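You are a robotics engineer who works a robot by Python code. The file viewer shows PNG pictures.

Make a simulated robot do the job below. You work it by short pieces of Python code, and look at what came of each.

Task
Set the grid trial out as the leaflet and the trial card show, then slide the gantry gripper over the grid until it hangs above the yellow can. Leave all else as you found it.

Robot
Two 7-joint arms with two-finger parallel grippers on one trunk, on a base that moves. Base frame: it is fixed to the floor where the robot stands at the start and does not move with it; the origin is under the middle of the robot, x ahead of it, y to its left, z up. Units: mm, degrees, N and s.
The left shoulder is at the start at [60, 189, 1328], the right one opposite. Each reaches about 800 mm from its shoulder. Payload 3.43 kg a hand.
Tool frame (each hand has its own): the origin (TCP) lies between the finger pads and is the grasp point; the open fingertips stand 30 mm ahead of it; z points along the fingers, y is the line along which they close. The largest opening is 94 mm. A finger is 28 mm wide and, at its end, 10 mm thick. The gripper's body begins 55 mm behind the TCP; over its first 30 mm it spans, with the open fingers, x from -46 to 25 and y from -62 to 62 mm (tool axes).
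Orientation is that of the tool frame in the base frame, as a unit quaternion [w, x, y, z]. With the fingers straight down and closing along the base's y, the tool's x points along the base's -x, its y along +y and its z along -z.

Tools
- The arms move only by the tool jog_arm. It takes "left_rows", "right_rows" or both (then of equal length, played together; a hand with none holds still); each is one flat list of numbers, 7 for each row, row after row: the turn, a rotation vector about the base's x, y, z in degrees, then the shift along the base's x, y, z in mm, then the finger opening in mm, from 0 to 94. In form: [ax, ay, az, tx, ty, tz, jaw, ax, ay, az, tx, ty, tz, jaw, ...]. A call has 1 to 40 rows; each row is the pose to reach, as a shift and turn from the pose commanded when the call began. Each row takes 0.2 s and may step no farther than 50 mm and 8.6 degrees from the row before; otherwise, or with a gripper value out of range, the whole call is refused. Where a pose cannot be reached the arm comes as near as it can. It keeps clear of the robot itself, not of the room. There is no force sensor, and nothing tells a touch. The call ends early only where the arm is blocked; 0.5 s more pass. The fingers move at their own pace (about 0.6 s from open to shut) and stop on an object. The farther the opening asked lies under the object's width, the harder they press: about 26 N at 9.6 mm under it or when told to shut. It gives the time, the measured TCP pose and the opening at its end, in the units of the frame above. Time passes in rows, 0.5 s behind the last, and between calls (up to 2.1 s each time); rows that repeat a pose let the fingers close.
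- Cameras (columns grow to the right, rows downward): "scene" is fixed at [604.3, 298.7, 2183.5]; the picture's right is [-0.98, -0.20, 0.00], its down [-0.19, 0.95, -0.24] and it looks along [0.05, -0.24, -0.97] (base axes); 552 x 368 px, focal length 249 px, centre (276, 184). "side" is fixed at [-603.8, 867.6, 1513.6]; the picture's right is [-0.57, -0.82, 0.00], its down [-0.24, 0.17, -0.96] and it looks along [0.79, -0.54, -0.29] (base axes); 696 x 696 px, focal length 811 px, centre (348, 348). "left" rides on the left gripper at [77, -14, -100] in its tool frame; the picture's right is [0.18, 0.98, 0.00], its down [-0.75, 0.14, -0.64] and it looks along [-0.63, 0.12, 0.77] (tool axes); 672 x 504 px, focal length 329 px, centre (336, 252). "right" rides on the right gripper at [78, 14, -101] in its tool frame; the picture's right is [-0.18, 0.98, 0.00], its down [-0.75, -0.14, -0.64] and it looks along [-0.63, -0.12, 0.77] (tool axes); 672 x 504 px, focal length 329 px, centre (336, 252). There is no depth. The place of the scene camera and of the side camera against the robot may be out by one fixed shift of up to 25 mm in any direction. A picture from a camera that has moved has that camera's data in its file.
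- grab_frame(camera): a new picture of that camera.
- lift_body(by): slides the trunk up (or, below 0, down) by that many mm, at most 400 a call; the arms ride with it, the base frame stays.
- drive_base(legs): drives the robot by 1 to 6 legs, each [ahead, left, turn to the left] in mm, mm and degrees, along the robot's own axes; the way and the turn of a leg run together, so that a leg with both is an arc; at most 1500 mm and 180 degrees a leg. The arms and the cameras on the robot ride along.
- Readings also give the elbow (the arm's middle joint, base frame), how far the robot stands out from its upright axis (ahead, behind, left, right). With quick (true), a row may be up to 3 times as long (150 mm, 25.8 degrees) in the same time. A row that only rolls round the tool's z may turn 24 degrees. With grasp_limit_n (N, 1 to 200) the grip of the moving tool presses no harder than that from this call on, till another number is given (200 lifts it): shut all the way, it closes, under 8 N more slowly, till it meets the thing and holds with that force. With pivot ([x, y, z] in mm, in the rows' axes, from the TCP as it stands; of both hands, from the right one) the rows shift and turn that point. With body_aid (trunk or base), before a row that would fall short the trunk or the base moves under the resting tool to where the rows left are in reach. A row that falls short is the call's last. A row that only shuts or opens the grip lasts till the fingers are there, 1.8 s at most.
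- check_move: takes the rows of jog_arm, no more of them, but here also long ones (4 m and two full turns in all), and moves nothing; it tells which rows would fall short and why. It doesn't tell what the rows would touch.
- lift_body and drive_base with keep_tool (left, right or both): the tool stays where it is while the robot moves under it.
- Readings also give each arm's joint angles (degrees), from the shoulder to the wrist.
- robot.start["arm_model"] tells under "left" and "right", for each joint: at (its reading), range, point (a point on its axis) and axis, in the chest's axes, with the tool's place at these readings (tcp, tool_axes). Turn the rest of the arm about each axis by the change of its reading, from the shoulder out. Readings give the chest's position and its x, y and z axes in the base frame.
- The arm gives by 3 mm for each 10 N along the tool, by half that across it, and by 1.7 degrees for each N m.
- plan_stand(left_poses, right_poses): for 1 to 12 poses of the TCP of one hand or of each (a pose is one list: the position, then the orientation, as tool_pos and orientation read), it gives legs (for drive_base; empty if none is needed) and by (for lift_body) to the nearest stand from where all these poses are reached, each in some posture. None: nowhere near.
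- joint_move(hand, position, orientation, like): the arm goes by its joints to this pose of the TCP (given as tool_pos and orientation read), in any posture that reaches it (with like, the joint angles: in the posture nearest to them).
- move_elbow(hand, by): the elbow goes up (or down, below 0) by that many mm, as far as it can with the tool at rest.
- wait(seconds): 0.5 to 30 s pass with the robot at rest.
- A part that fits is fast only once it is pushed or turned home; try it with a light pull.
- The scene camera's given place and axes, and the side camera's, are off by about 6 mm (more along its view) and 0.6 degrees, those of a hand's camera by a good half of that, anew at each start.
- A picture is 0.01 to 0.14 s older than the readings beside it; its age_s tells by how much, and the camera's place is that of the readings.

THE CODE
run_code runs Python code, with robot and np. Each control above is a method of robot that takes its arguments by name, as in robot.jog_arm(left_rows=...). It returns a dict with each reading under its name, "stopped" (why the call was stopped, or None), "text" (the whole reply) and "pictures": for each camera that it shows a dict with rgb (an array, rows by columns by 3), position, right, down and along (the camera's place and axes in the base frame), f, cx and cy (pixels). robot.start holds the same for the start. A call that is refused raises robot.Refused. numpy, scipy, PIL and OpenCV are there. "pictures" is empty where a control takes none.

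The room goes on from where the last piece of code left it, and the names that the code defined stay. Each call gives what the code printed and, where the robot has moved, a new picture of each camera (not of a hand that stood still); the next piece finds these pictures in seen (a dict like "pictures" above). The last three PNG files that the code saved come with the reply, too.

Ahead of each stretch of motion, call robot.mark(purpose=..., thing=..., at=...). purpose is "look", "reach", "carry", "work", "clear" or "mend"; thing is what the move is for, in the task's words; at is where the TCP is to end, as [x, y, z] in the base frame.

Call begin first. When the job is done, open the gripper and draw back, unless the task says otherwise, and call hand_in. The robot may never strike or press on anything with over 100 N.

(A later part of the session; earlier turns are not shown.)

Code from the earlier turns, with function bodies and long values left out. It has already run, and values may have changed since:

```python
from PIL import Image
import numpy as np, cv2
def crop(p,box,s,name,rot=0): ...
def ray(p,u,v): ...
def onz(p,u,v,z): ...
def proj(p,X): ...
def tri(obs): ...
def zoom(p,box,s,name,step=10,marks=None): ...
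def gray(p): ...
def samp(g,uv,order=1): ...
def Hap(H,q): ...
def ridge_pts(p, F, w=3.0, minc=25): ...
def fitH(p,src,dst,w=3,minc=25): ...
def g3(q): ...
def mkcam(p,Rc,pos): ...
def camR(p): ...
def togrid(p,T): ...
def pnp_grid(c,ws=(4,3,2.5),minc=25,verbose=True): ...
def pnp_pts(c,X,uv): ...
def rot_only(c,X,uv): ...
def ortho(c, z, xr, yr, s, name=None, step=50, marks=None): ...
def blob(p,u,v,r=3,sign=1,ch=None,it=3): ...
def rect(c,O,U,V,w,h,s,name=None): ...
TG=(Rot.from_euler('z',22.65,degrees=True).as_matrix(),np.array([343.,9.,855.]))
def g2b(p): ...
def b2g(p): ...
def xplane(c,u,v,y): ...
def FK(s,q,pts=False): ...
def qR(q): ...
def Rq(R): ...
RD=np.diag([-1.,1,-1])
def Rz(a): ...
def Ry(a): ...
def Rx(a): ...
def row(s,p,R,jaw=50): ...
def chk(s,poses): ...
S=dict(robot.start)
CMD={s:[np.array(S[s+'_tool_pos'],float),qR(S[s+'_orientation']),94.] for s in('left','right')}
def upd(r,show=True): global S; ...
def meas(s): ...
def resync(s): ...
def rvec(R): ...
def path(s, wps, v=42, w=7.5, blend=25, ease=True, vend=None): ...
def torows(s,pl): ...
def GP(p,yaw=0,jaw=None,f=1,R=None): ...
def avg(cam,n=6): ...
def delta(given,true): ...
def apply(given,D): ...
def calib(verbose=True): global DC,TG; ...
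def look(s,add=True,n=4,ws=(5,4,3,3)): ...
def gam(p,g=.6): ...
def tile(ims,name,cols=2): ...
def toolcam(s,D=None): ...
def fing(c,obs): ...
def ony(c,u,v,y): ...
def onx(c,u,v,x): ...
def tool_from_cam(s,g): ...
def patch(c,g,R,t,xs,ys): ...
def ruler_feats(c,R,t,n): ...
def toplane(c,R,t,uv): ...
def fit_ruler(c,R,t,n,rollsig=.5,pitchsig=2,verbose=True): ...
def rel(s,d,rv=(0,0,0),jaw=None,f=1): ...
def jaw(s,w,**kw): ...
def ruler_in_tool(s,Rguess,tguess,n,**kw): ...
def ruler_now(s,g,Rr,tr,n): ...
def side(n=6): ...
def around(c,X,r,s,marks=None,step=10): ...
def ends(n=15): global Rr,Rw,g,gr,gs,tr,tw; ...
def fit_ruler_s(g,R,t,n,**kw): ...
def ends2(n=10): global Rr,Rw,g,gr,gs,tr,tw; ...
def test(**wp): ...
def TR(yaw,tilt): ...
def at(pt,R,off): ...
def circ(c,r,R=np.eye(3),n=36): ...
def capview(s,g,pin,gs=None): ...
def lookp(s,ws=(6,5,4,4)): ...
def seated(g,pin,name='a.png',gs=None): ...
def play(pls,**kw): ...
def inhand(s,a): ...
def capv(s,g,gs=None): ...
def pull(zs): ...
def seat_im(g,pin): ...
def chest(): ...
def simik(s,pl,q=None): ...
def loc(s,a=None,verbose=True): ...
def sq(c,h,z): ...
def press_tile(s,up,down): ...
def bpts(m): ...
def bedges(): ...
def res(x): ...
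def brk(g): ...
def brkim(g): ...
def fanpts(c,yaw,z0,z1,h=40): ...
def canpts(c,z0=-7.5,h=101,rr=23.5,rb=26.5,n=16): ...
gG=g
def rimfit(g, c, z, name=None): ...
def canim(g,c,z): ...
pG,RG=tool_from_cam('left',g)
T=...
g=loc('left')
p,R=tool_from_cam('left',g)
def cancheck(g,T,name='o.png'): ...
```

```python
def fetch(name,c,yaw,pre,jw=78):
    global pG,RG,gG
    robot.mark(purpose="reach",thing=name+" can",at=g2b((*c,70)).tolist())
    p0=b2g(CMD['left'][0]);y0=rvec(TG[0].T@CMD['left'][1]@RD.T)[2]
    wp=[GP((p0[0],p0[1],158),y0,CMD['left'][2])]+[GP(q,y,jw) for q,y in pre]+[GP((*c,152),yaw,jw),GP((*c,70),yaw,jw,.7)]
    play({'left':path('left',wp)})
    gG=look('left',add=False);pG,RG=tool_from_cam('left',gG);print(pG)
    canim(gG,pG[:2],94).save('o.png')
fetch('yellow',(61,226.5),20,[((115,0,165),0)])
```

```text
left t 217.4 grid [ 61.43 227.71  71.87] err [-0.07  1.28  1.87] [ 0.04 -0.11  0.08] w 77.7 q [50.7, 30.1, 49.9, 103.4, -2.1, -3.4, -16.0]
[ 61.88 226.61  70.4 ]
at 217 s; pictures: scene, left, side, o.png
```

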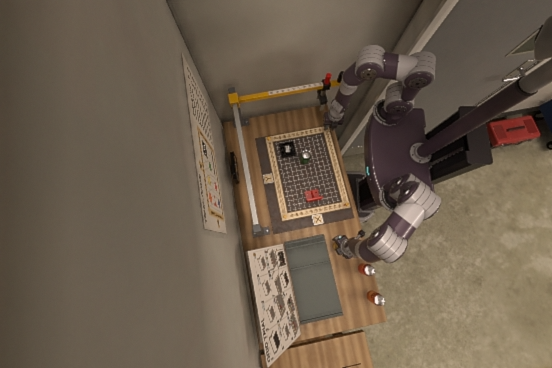

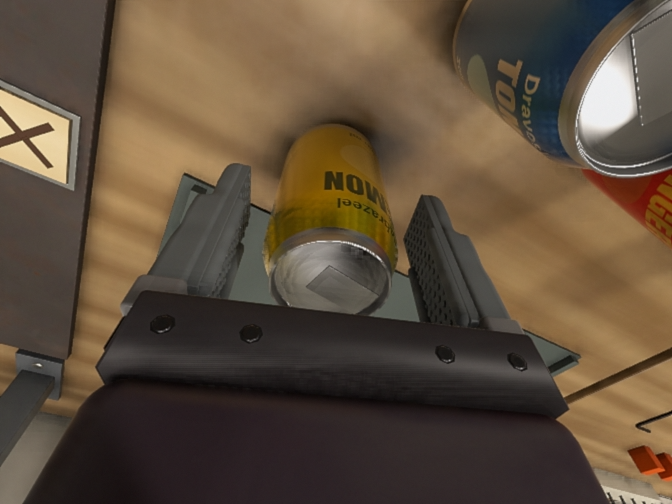

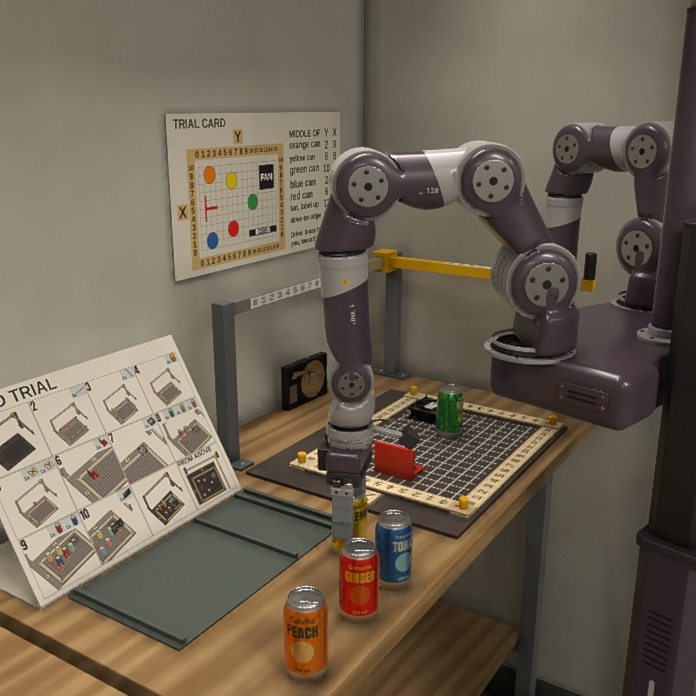

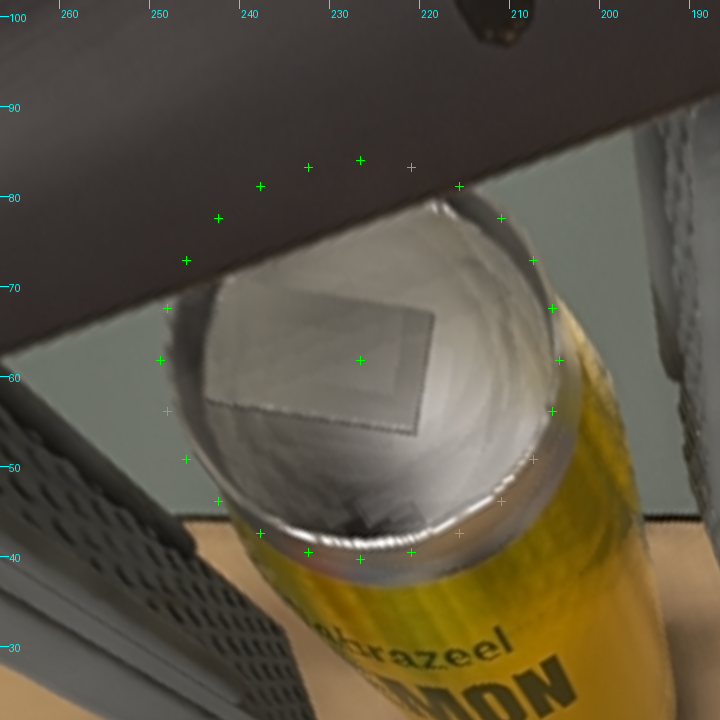

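```python
def place(name,T,yaw,via,dxy=(0,-.5)):
    global pG,RG,g
    jaw('left',35)
    g=look('left',add=False); pG,RG=tool_from_cam('left',g); print(pG)
    assert 48<S['left_width']<56
    zc=pG[2]+7.5-.6
    q=np.array(T)+dxy
    robot.mark(purpose="carry",thing=name+" can",at=g2b((*q,zc)).tolist())
    play({'left':path('left',[GP(p,y,35) for p,y in via]+[GP((*q,130),yaw,35),GP((*q,zc+12),yaw,35,.7),GP((*q,zc),yaw,35,.2)])})
    g=loc('left'); p,R=tool_from_cam('left',g); print(p,rvec(R@RD.T))
    cancheck(g,T)
place('yellow',(203.2,-152.4),-10,[((64,224,130),20),((110,160,175),14),((198,-40,172),-4)])
```

```text
left t 218.0 grid [ 60.54 226.89  70.67] err [-0.57  0.18  0.67] [-0.11 -0.04  0.08] w 52.8 q [50.8, 30.3, 49.9, 103.3, -1.9, -3.4, -16.3]
[ 61.25 226.57  69.94]
left t 221.7 grid [ 201.91 -156.15   78.18] err [ 0.08 -3.5   1.33] [ 0.11  0.01 -0.1 ] w 52.8 q [-20.0, 47.1, 31.6, 80.0, -0.4, 21.3, 22.9]
loc left 88 17 shift [-1.16  0.04 -0.39] [-0.01  0.01  0.05] med 0.36
[ 200.84 -154.92   78.43] [  0.17   0.08 -10.05]
at 222 s; pictures: scene, left, side, o.png
```

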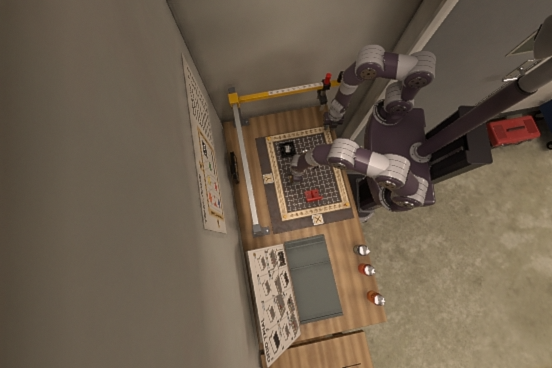

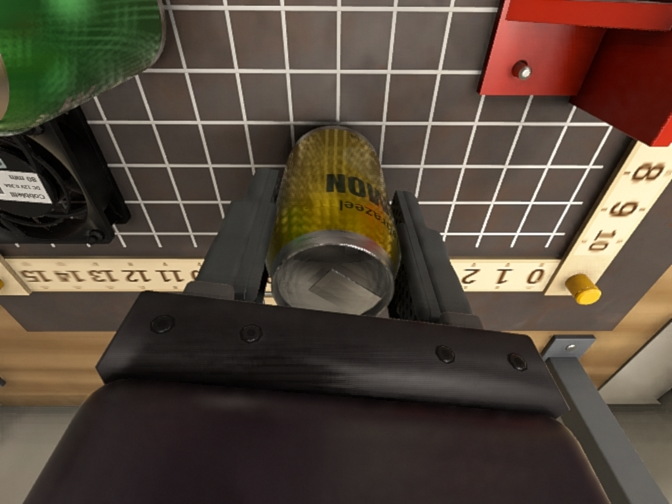

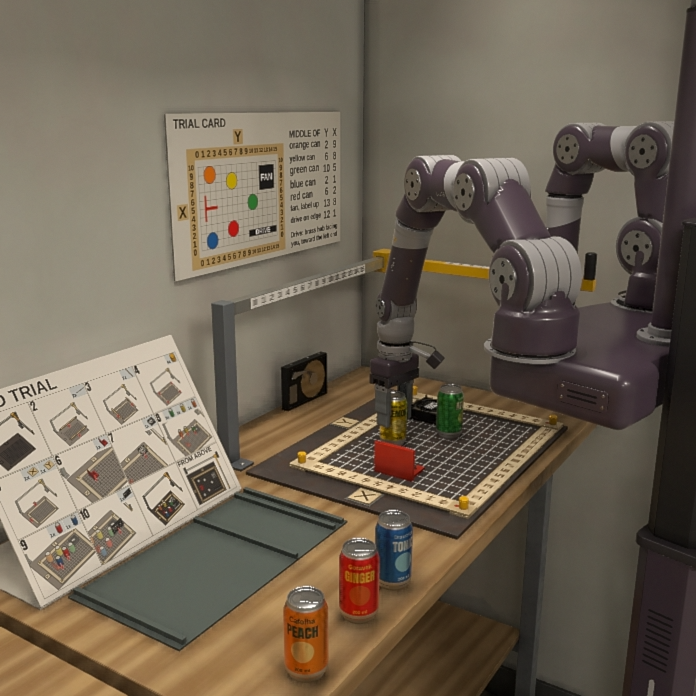

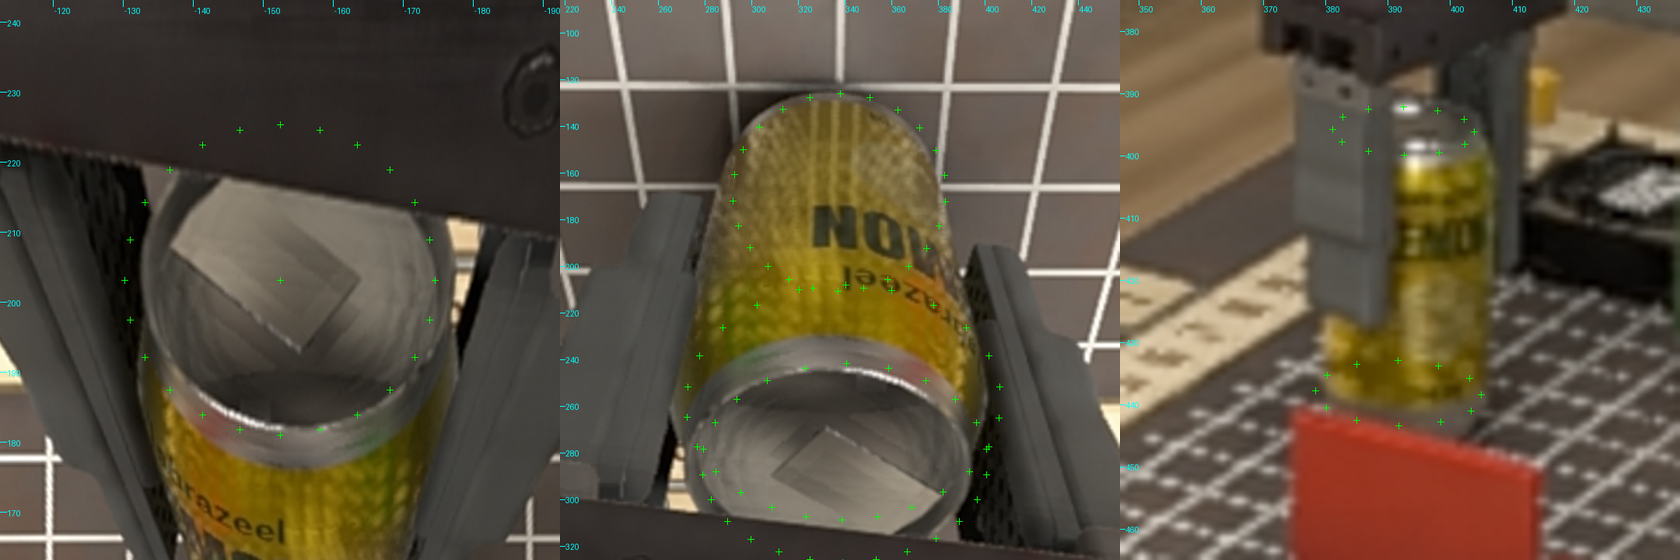

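```python
T=(203.2,-152.4)
play({'left':[rel('left',(.8,1.4,-.3))[:3],rel('left',(.8,1.4,-1.3))[:3]]})
robot.mark(purpose="clear",thing="yellow can",at=g2b((*T,160)).tolist())
jaw('left',74)
g=loc('left'); p,R=tool_from_cam('left',g); print(p)
cancheck(g,T)
```

```text
left t 222.5 grid [ 203.84 -154.14   80.38] err [ 0.88 -2.5   4.83] [ 0.12 -0.1  -0.1 ] w 52.9 q [-19.6, 47.3, 31.5, 79.7, -0.1, 21.4, 22.1]
left t 223.9 grid [ 203.09 -151.55   76.98] err [-0.82 -0.4   1.43] [ 0.11  0.01 -0.1 ] w 73.6 q [-19.5, 47.5, 31.7, 79.7, -0.2, 21.1, 22.2]
loc left 84 14 shift [0.1  1.16 1.09] [ 0.04 -0.    0.08] med 0.34
[ 202.66 -152.16   75.65]
at 224 s; pictures: scene, left, side, o.png
```

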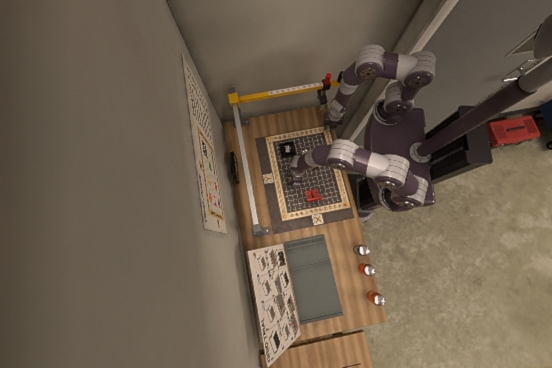

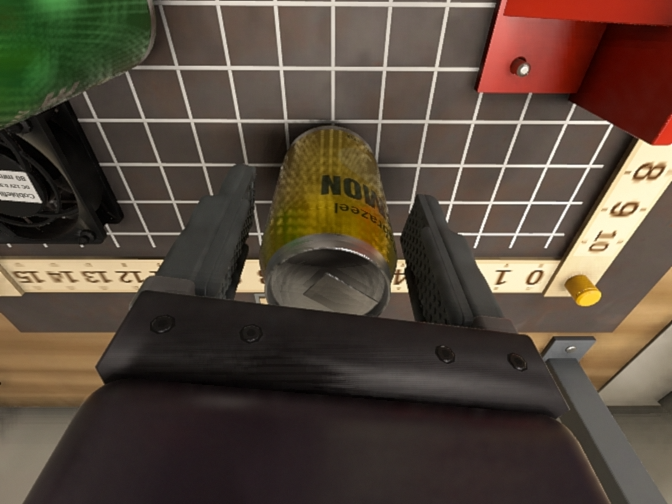

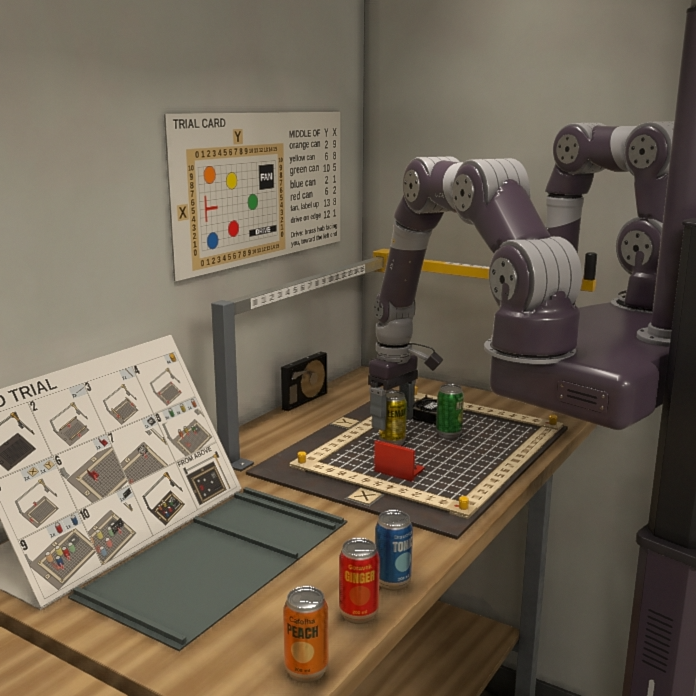

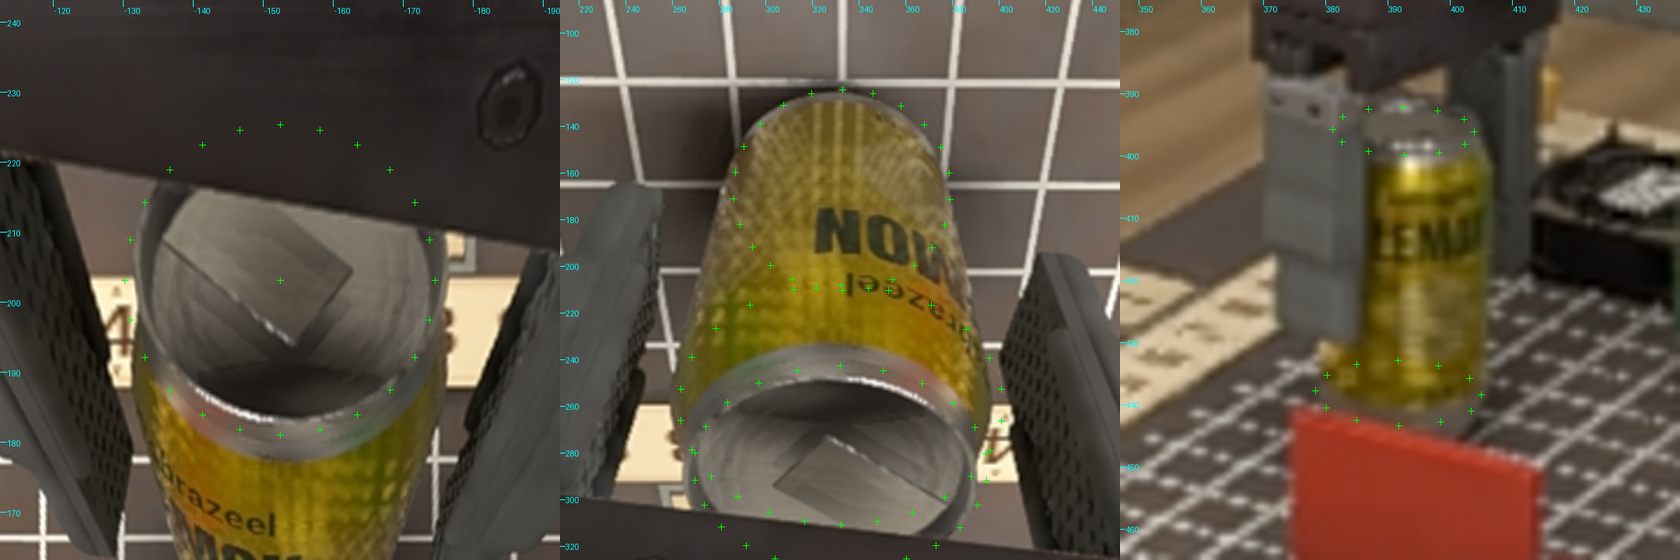

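```python
fetch('orange',(-41.5,486.5),60,[((190,90,165),15),((80,380,165),48)])
```

```text
left t 229.7 grid [-40.56 488.9   70.97] err [-0.07  2.57  0.97] [0.08 0.08 0.1 ] w 77.7 q [88.7, 51.8, 29.3, 73.6, -0.2, 25.1, -15.9]
[-41.35 489.65  69.81]
at 230 s; pictures: scene, left, side, o.png
```

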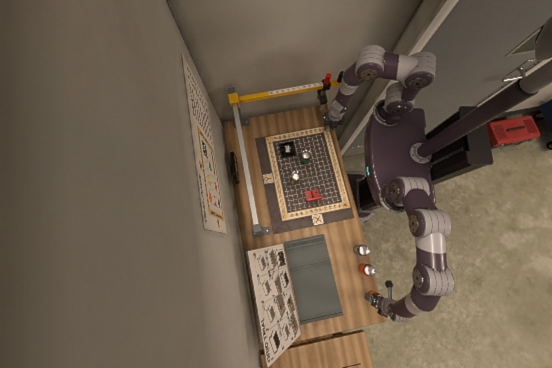

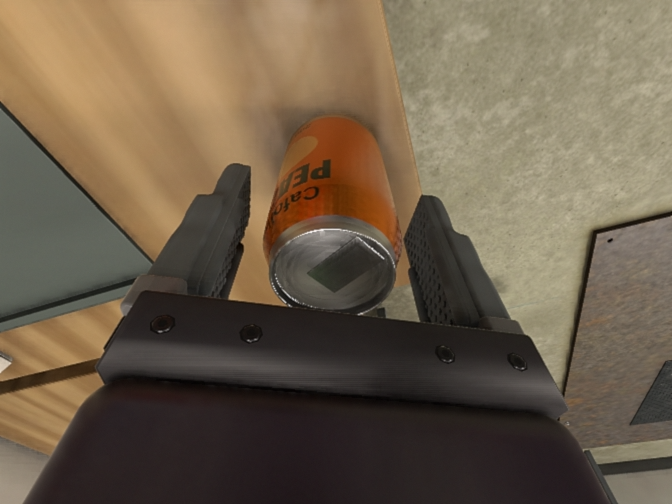

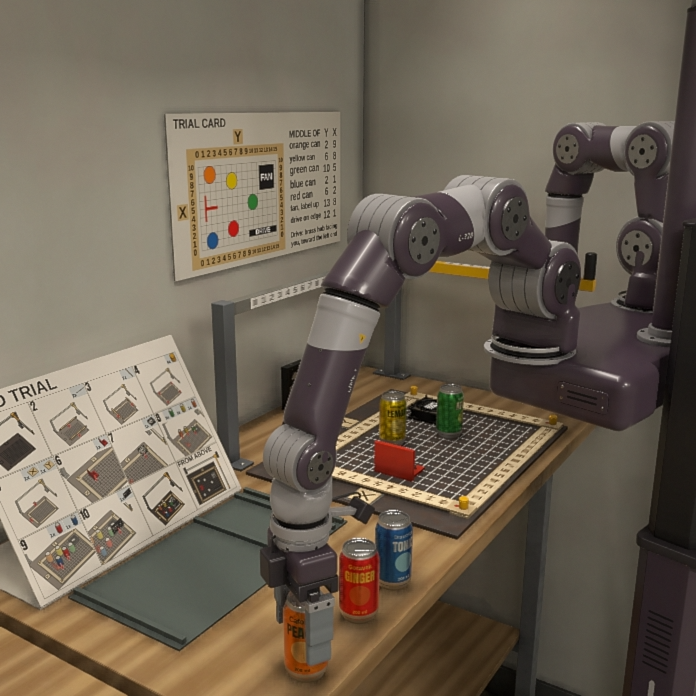

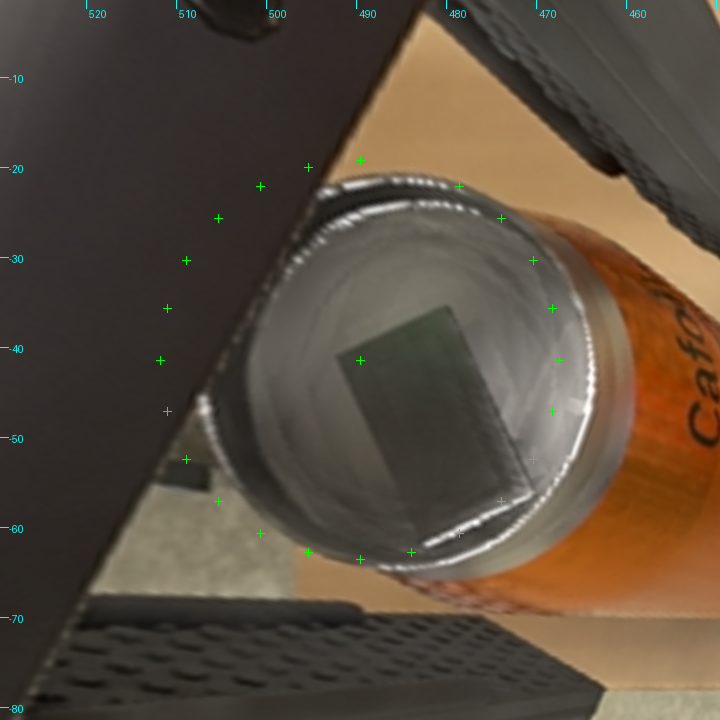

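```python
jaw('left',35)
def inhand():
    global pG,RG
    g=look('left',add=False); pG,RG=tool_from_cam('left',g); print(pG)
    # picture in the tool's forward/left axes
    Rm=RD@RG.T
    c=mkcam(g,Rm@camR(g),Rm@(g['position']-pG)+[0,0,pG[2]])
    ortho(gam(c,.9),94,(-35,35),(-35,35),11,'o.png',step=5,marks=np.r_[circ([0,0,0],22.2,n=24),[[0,0,0]]])
inhand()
```

```text
left t 230.5 grid [-40.19 488.74  70.97] err [0.33 2.57 0.97] [-0.07  0.25  0.1 ] w 55.1 q [88.6, 51.9, 29.3, 73.6, -0.4, 25.1, -15.6]
[-41.05 489.47  69.88]
at 231 s; pictures: scene, left, side, o.png
```

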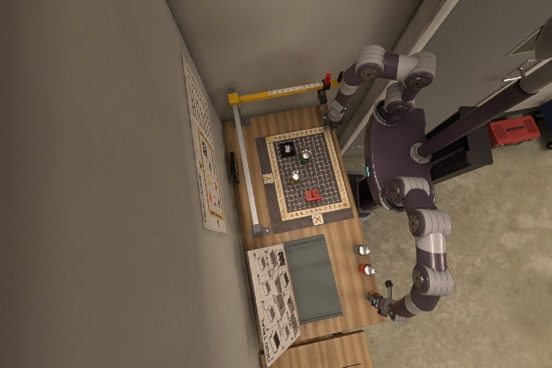

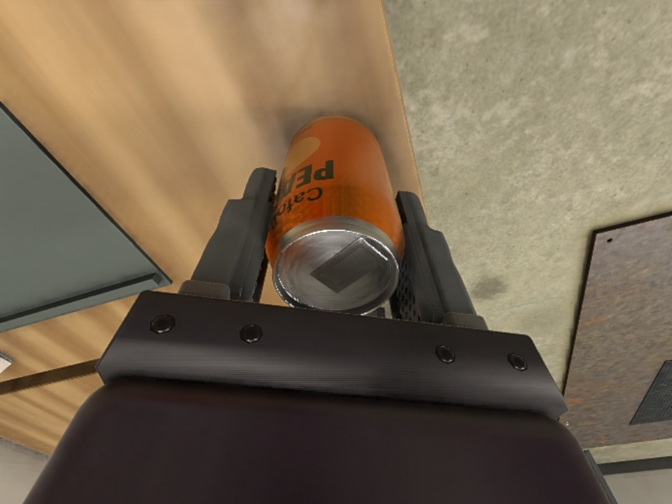

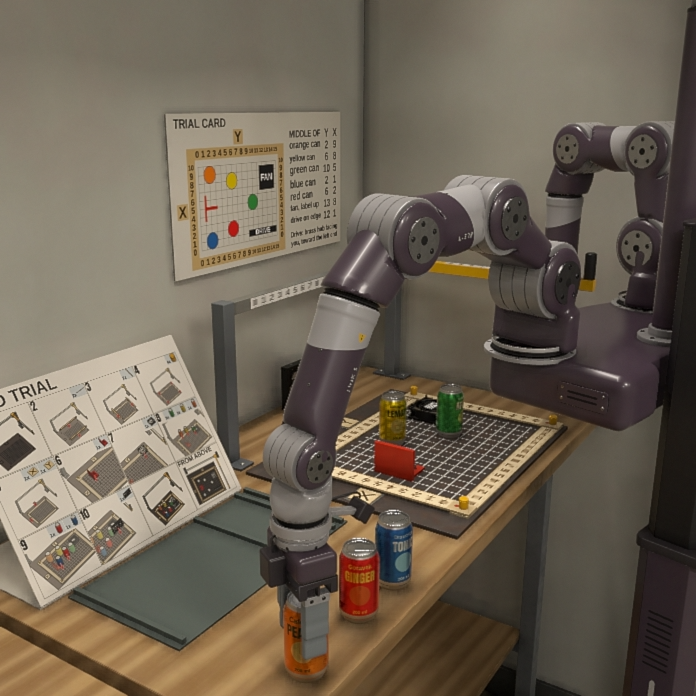

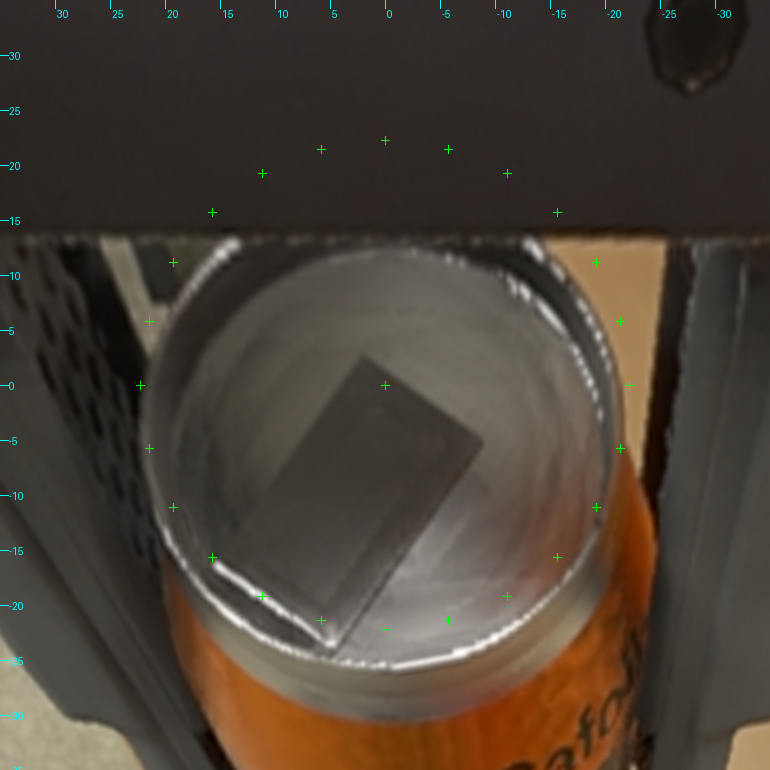

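```python
def place(name,T,yaw,via,off=0.):
    global g
    zc=pG[2]+7.5-1.3
    q=np.array(T)+[.4,0]-off*np.array([np.cos(np.radians(yaw)),np.sin(np.radians(yaw))])
    robot.mark(purpose="carry",thing=name+" can",at=g2b((*q,zc)).tolist())
    play({'left':path('left',[GP(p,y,35) for p,y in via]+[GP((*q,130),yaw,35),GP((*q,zc+12),yaw,35,.7),GP((*q,zc),yaw,35,.2)])})
    g=loc('left'); p,R=tool_from_cam('left',g); print(p,rvec(R@RD.T),'contact z',pG[2]+7.5)
    cancheck(g,T)
T=(228.6,-50.8)
place('orange',T,-5,[((-39,487,125),60),((50,450,185),52),((222,90,170),8)],off=-4.3)
```

```text
left t 235.2 grid [234.28 -53.57  79.87] err [ 1.85 -1.82  3.79] [ 0.24 -0.08  0.21] w 55.1 q [-4.9, 44.6, 34.4, 81.6, -0.5, 19.3, 13.2]
loc left 40 14 shift [ 0.11 -0.83 -0.41] [-0.05  0.04  0.06] med 0.28
[233.06 -53.11  78.68] [ 0.17  0.03 -4.69] contact z 77.38078169021246
at 235 s; pictures: scene, left, side, o.png
```

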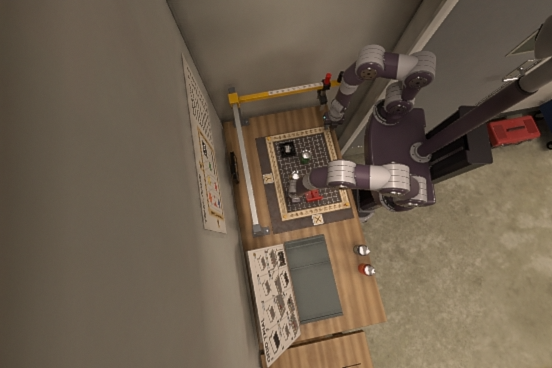

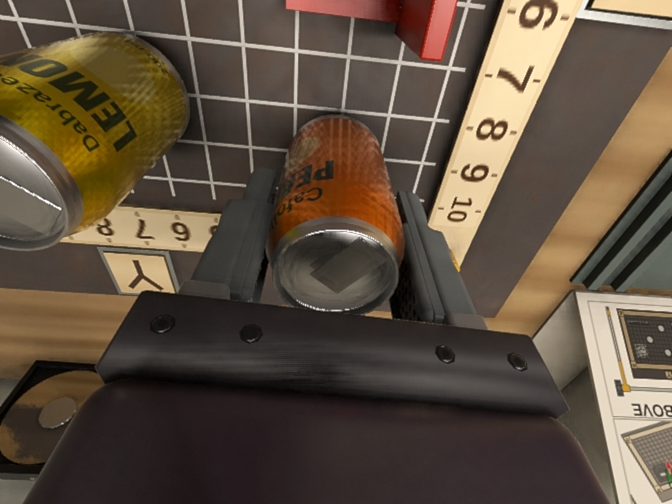

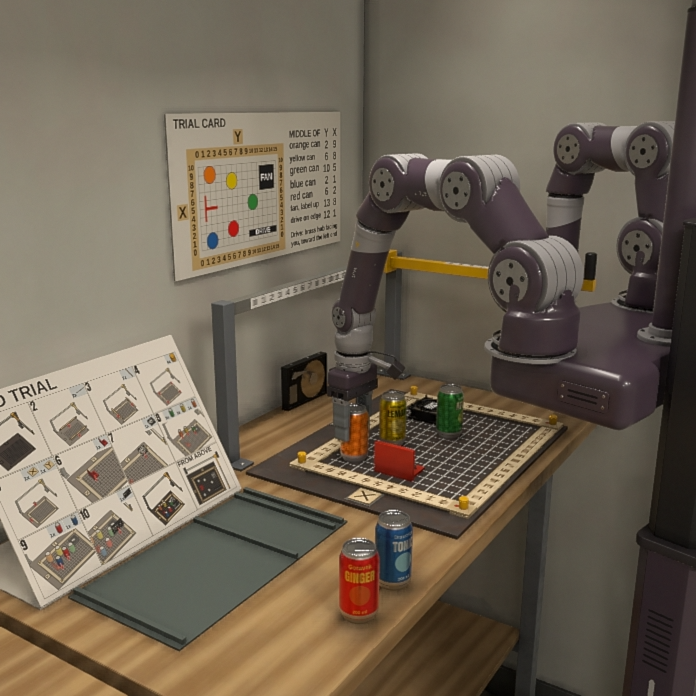

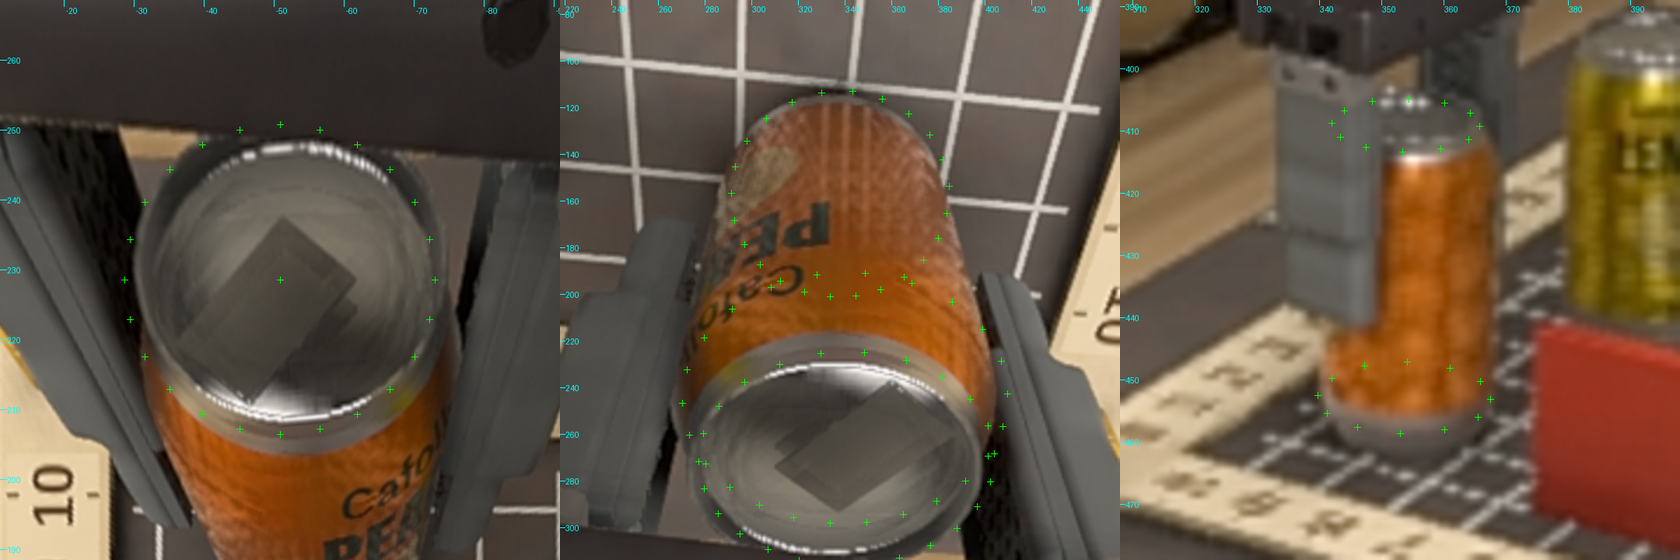

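```python
robot.mark(purpose="clear",thing="orange can",at=g2b((233,-51,158)).tolist())
jaw('left',74)
g=loc('left'); p,R=tool_from_cam('left',g); print(p)
cancheck(g,T,'c.png')
fetch('red',(-33,351.5),55,[((170,130,165),18),((50,300,165),45)])
```

```text
left t 236.6 grid [233.81 -52.62  75.47] err [ 1.05 -1.12 -0.61] [0.22 0.04 0.21] w 73.8 q [-4.7, 44.9, 34.5, 81.5, -0.5, 19.1, 13.0]
loc left 41 12 shift [-0.71 -0.83  0.48] [0.05 0.07 0.11] med 0.32
[233.56 -52.03  75.6 ]
left t 241.5 grid [-31.4  352.    71.67] err [1.29 1.08 1.67] [ 0.18  0.15 -0.19] w 78.1 q [80.9, 35.6, 44.3, 96.5, -2.1, 3.4, -11.4]
[-32.12 353.19  70.61]
at 242 s; pictures: scene, left, side, c.png, o.png
```

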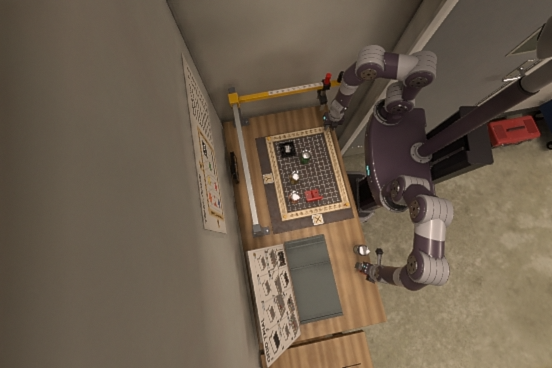

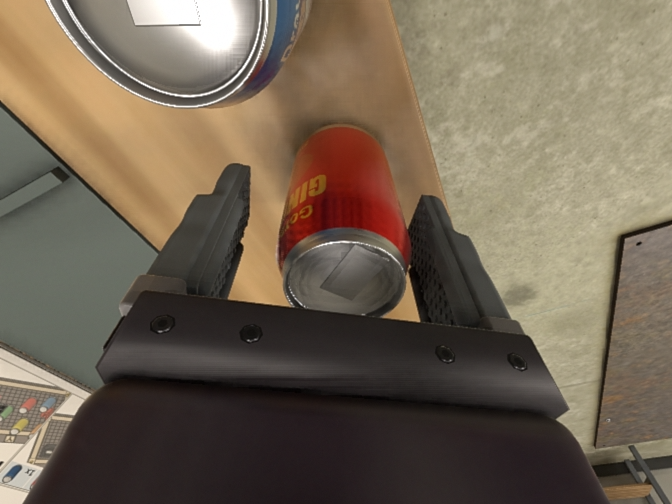

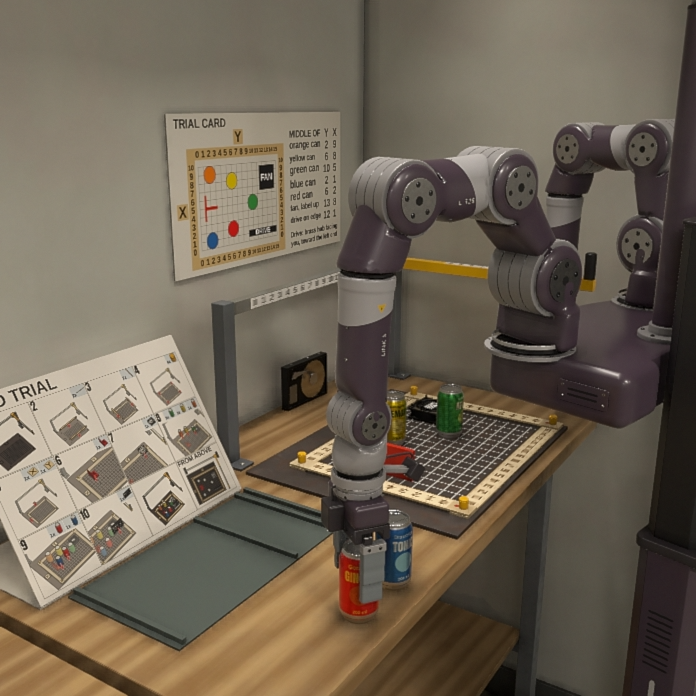

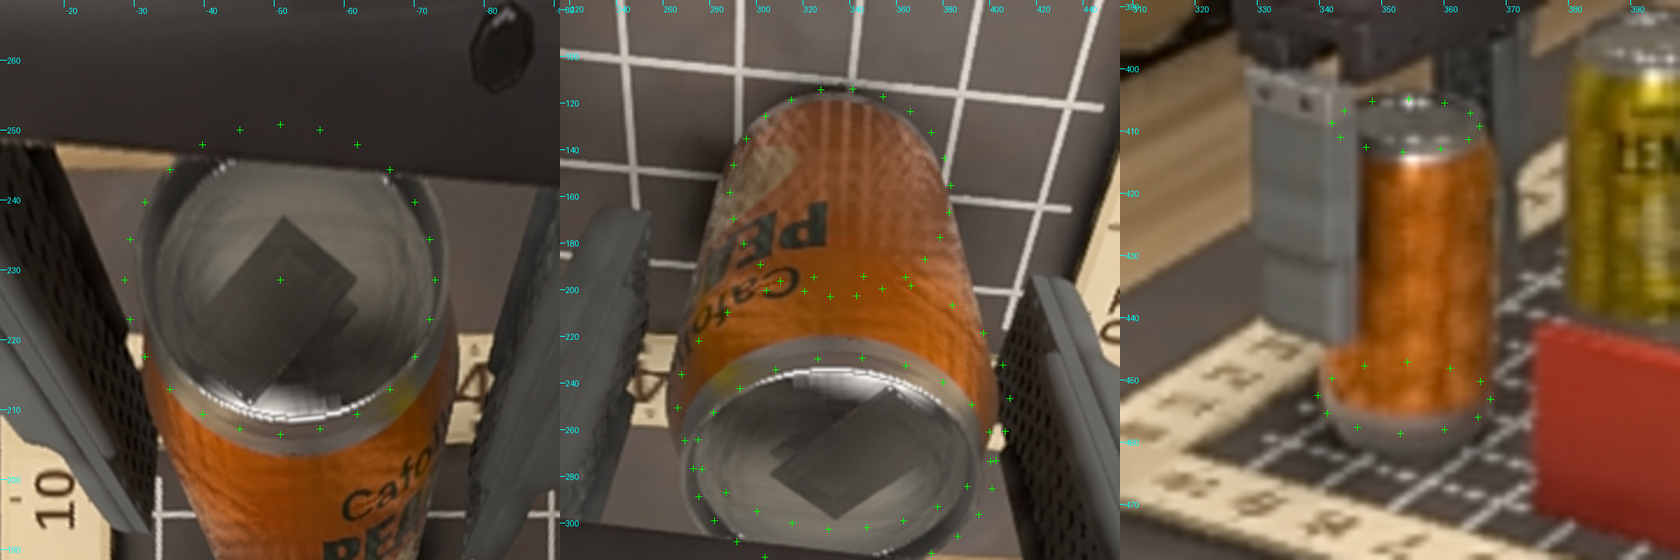

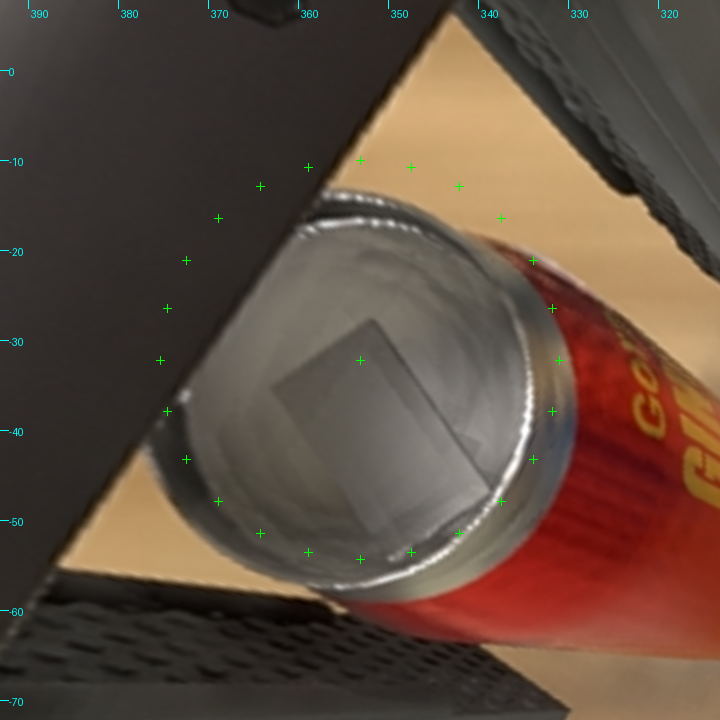

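```python
play({'left':[rel('left',(-2.2,2.8,0),jaw=66)[:3],rel('left',(-2.2,2.8,0),jaw=35)[:3],rel('left',(-2.2,2.8,0),jaw=35)[:3]]})
inhand()
```

```text
left t 242.4 grid [-33.6  355.53  71.67] err [1.   1.76 1.67] [ 0.25  0.06 -0.19] w 53.0 q [81.6, 36.0, 43.8, 96.4, -1.1, 3.6, -13.1]
[-34.1  354.31  70.4 ]
at 242 s; pictures: scene, left, side, o.png
```

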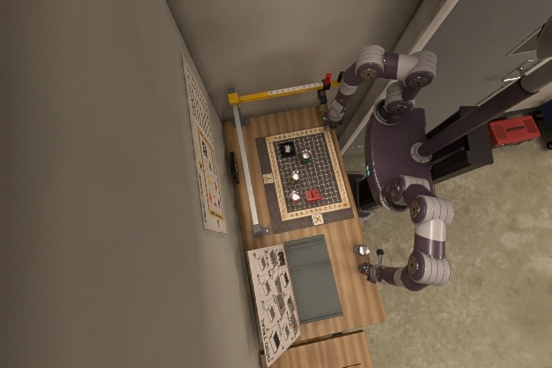

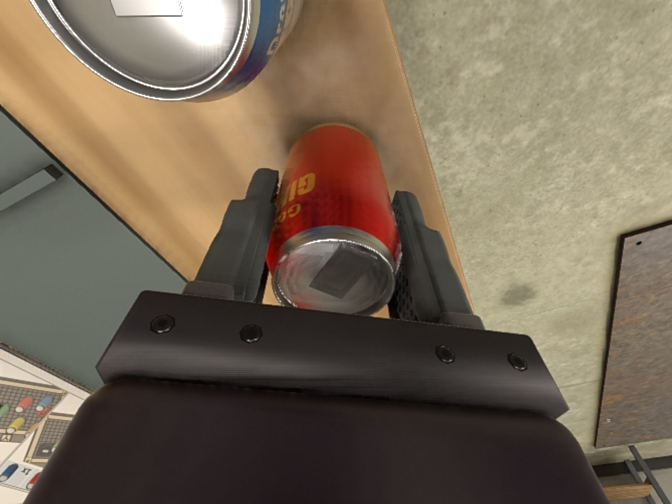

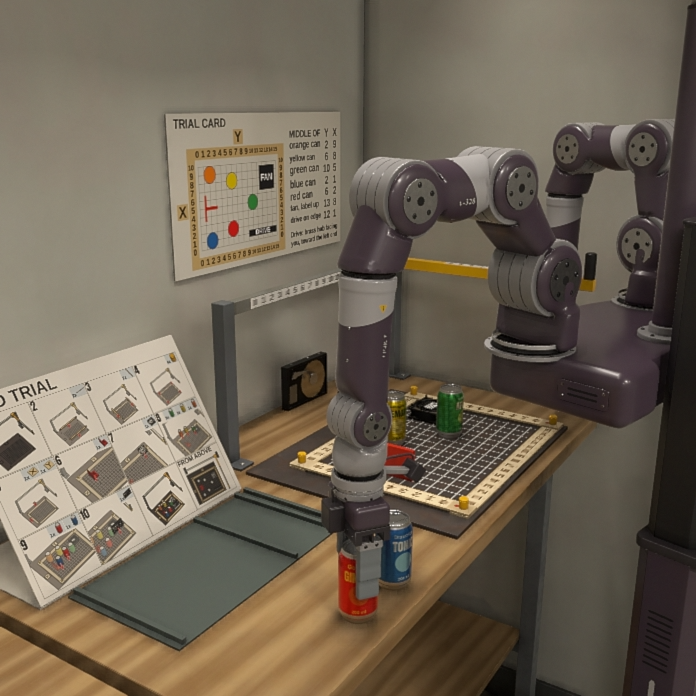

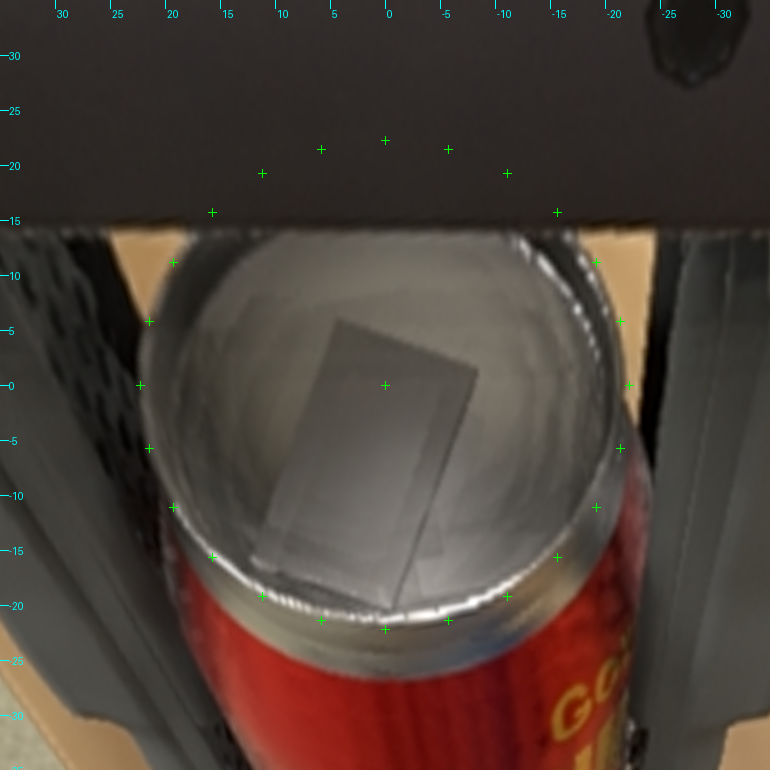

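```python
def place(name,T,yaw,via,off=0.,bias=(.2,1.3)):
    global g
    zc=pG[2]+7.5-.3
    q=np.array(T)+bias-off*np.array([np.cos(np.radians(yaw)),np.sin(np.radians(yaw))])
    robot.mark(purpose="carry",thing=name+" can",at=g2b((*q,zc)).tolist())
    play({'left':path('left',[GP(p,y,35) for p,y in via]+[GP((*q,135),yaw,35),GP((*q,zc+12),yaw,35,.7),GP((*q,zc),yaw,35,.2)])})
    g=loc('left'); p,R=tool_from_cam('left',g); print(p,rvec(R@RD.T),'contact z',pG[2]+7.5)
    cancheck(g,T)
T=(50.8,-152.4)
place('red',T,-25,[((-31,355,125),55),((45,315,185),45),((115,100,182),10),((62,-115,172),-20)],off=0)
```

```text
left t 247.1 grid [  51.77 -153.99   80.78] err [ 1.83 -2.36  3.18] [-0.12 -0.23  0.09] w 52.4 q [-35.6, 31.0, 46.8, 99.2, -0.4, 2.7, 23.5]
loc left 130 10 shift [ 0.06 -1.24  0.54] [-0.    0.02  0.01] med 0.23
[  50.83 -153.78   79.2 ] [ -0.11  -0.18 -24.9 ] contact z 77.90335132328133
at 247 s; pictures: scene, left, side, o.png
```

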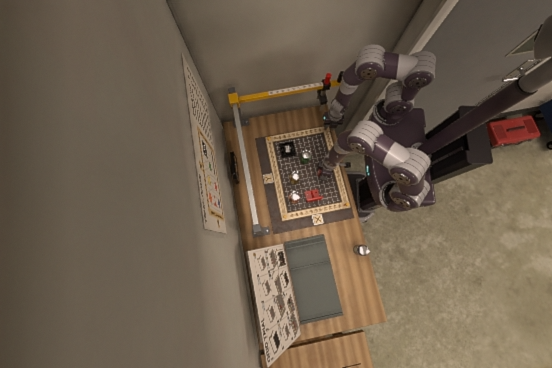

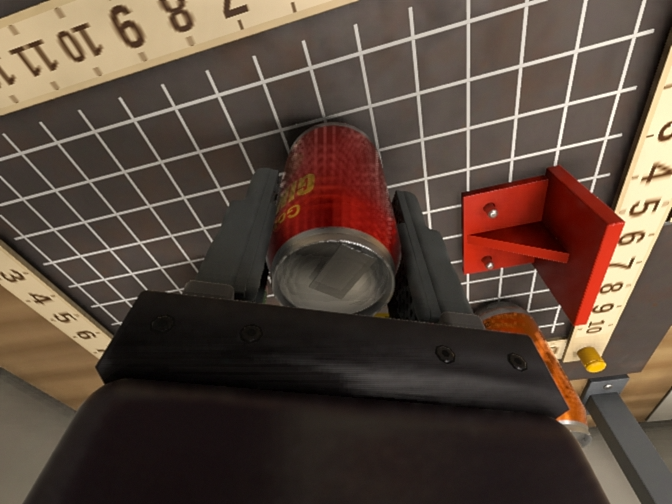

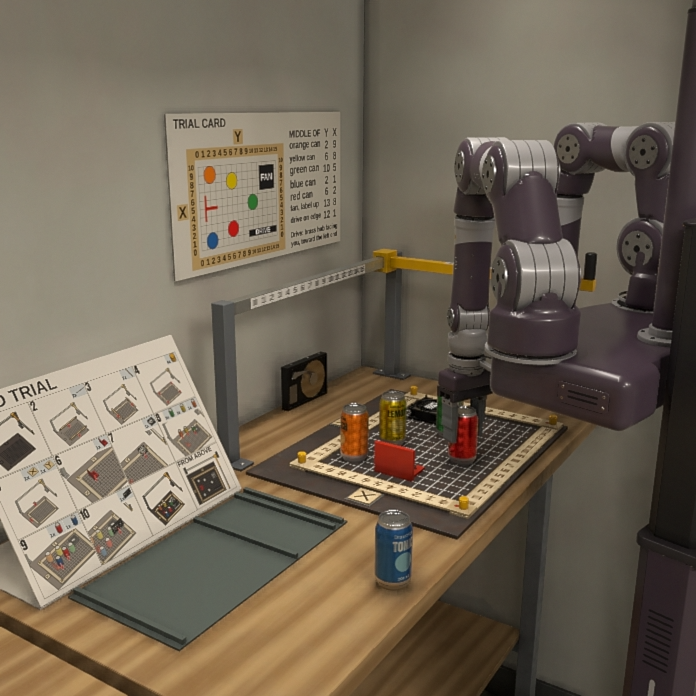

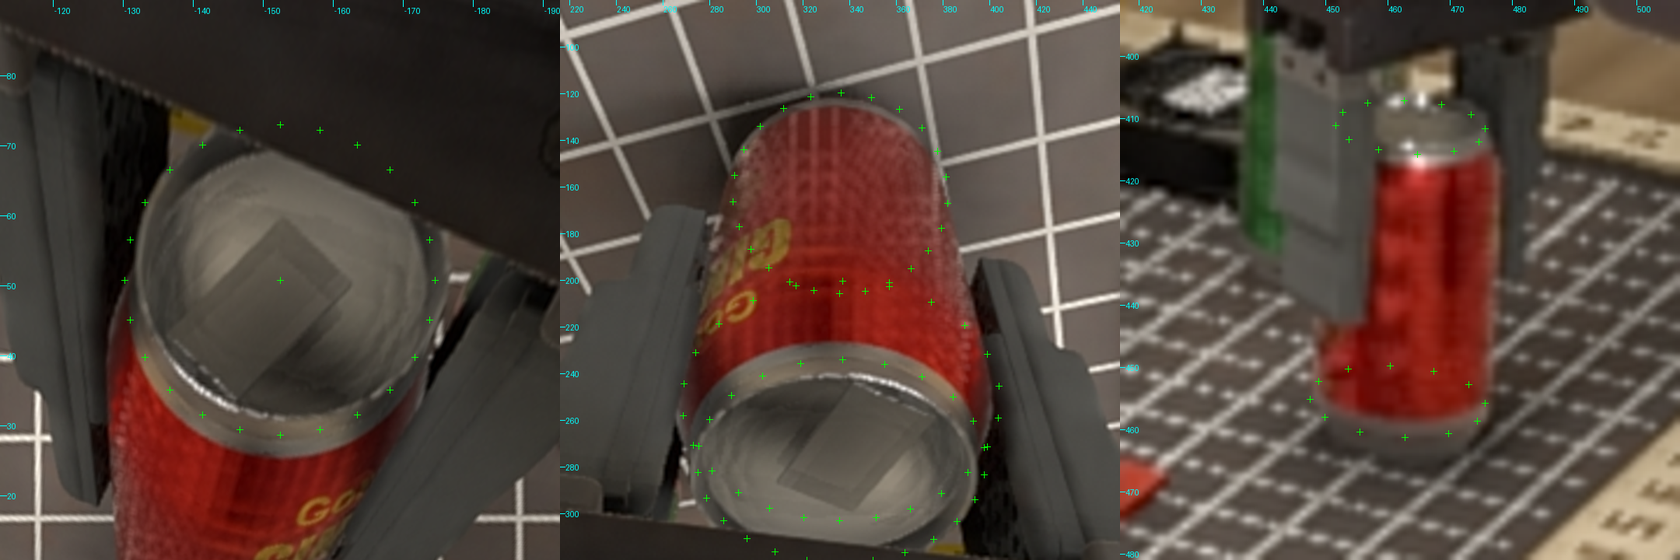

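```python
robot.mark(purpose="clear",thing="red can",at=g2b((51,-151,158)).tolist())
jaw('left',74)
g=loc('left'); p,R=tool_from_cam('left',g); print(p)
cancheck(g,T,'c.png')
canim(gG,(-35,261.4),94).save('o.png')
for yp,yq in((40,-20),(40,20),(40,40),(30,-55)):
    wp=[GP((51,-151,158),-25,74),GP((80,60,165),10,78),GP((10,225,160),yp-5,78),GP((-35,262,152),yp,78),GP((-35,262,70),yp,78),GP((-30,260,120),yp,35),GP((40,150,150),(yp*2+yq)/3,35),GP((35,-10,145),yq,35),GP((25.4,-50.8,125),yq,35),GP((25.4,-50.8,77),yq,35),GP((25.4,-50.8,160),yq,35)]
    print(yp,yq,test(left=wp))
```

```text
left t 248.3 grid [  52.14 -152.08   79.28] err [ 1.43 -0.46  1.68] [-0.   -0.11 -0.02] w 73.9 q [-35.4, 31.2, 46.9, 99.2, -0.3, 2.5, 23.3]
loc left 121 9 shift [-0.85  0.76  0.38] [ 0.04 -0.04 -0.05] med 0.23
[  51.14 -153.06   77.92]
40 -20 left hand would fall short: row 3, 4, 5, 6, 7, 8, 9, 10, 11 (row 3: the arm would meet the robot's body; short by 128.0 mm and 17.0 degrees; the last pose is in reach with the trunk moved by -100.0 mm; with body_aid the robot looks for a place from which the rows are in reach)
40 20 left hand would fall short: row 3, 4, 5, 6, 7, 8 (row 3: the arm would meet the robot's body; short by 128.0 mm and 17.0 degrees; another posture of the arm reaches the last pose; with body_aid the robot looks for a place from which the rows are in reach)
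40 40 left hand would fall short: row 3, 4, 5, 6, 7 (row 3: the arm would meet the robot's body; short by 128.0 mm and 17.0 degrees; another posture of the arm reaches the last pose; with body_aid the robot looks for a place from which the rows are in reach)
30 -55 left hand would fall short: row 3, 4, 5, 6, 7, 8, 9, 10, 11 (row 3: the arm would meet the robot's body; short by 134.0 mm and 12.0 degrees; the last pose is in reach with the trunk moved by -50.0 mm; with body_aid the robot looks for a place from which the rows are in reach)
at 248 s; pictures: scene, left, side, c.png, o.png
```

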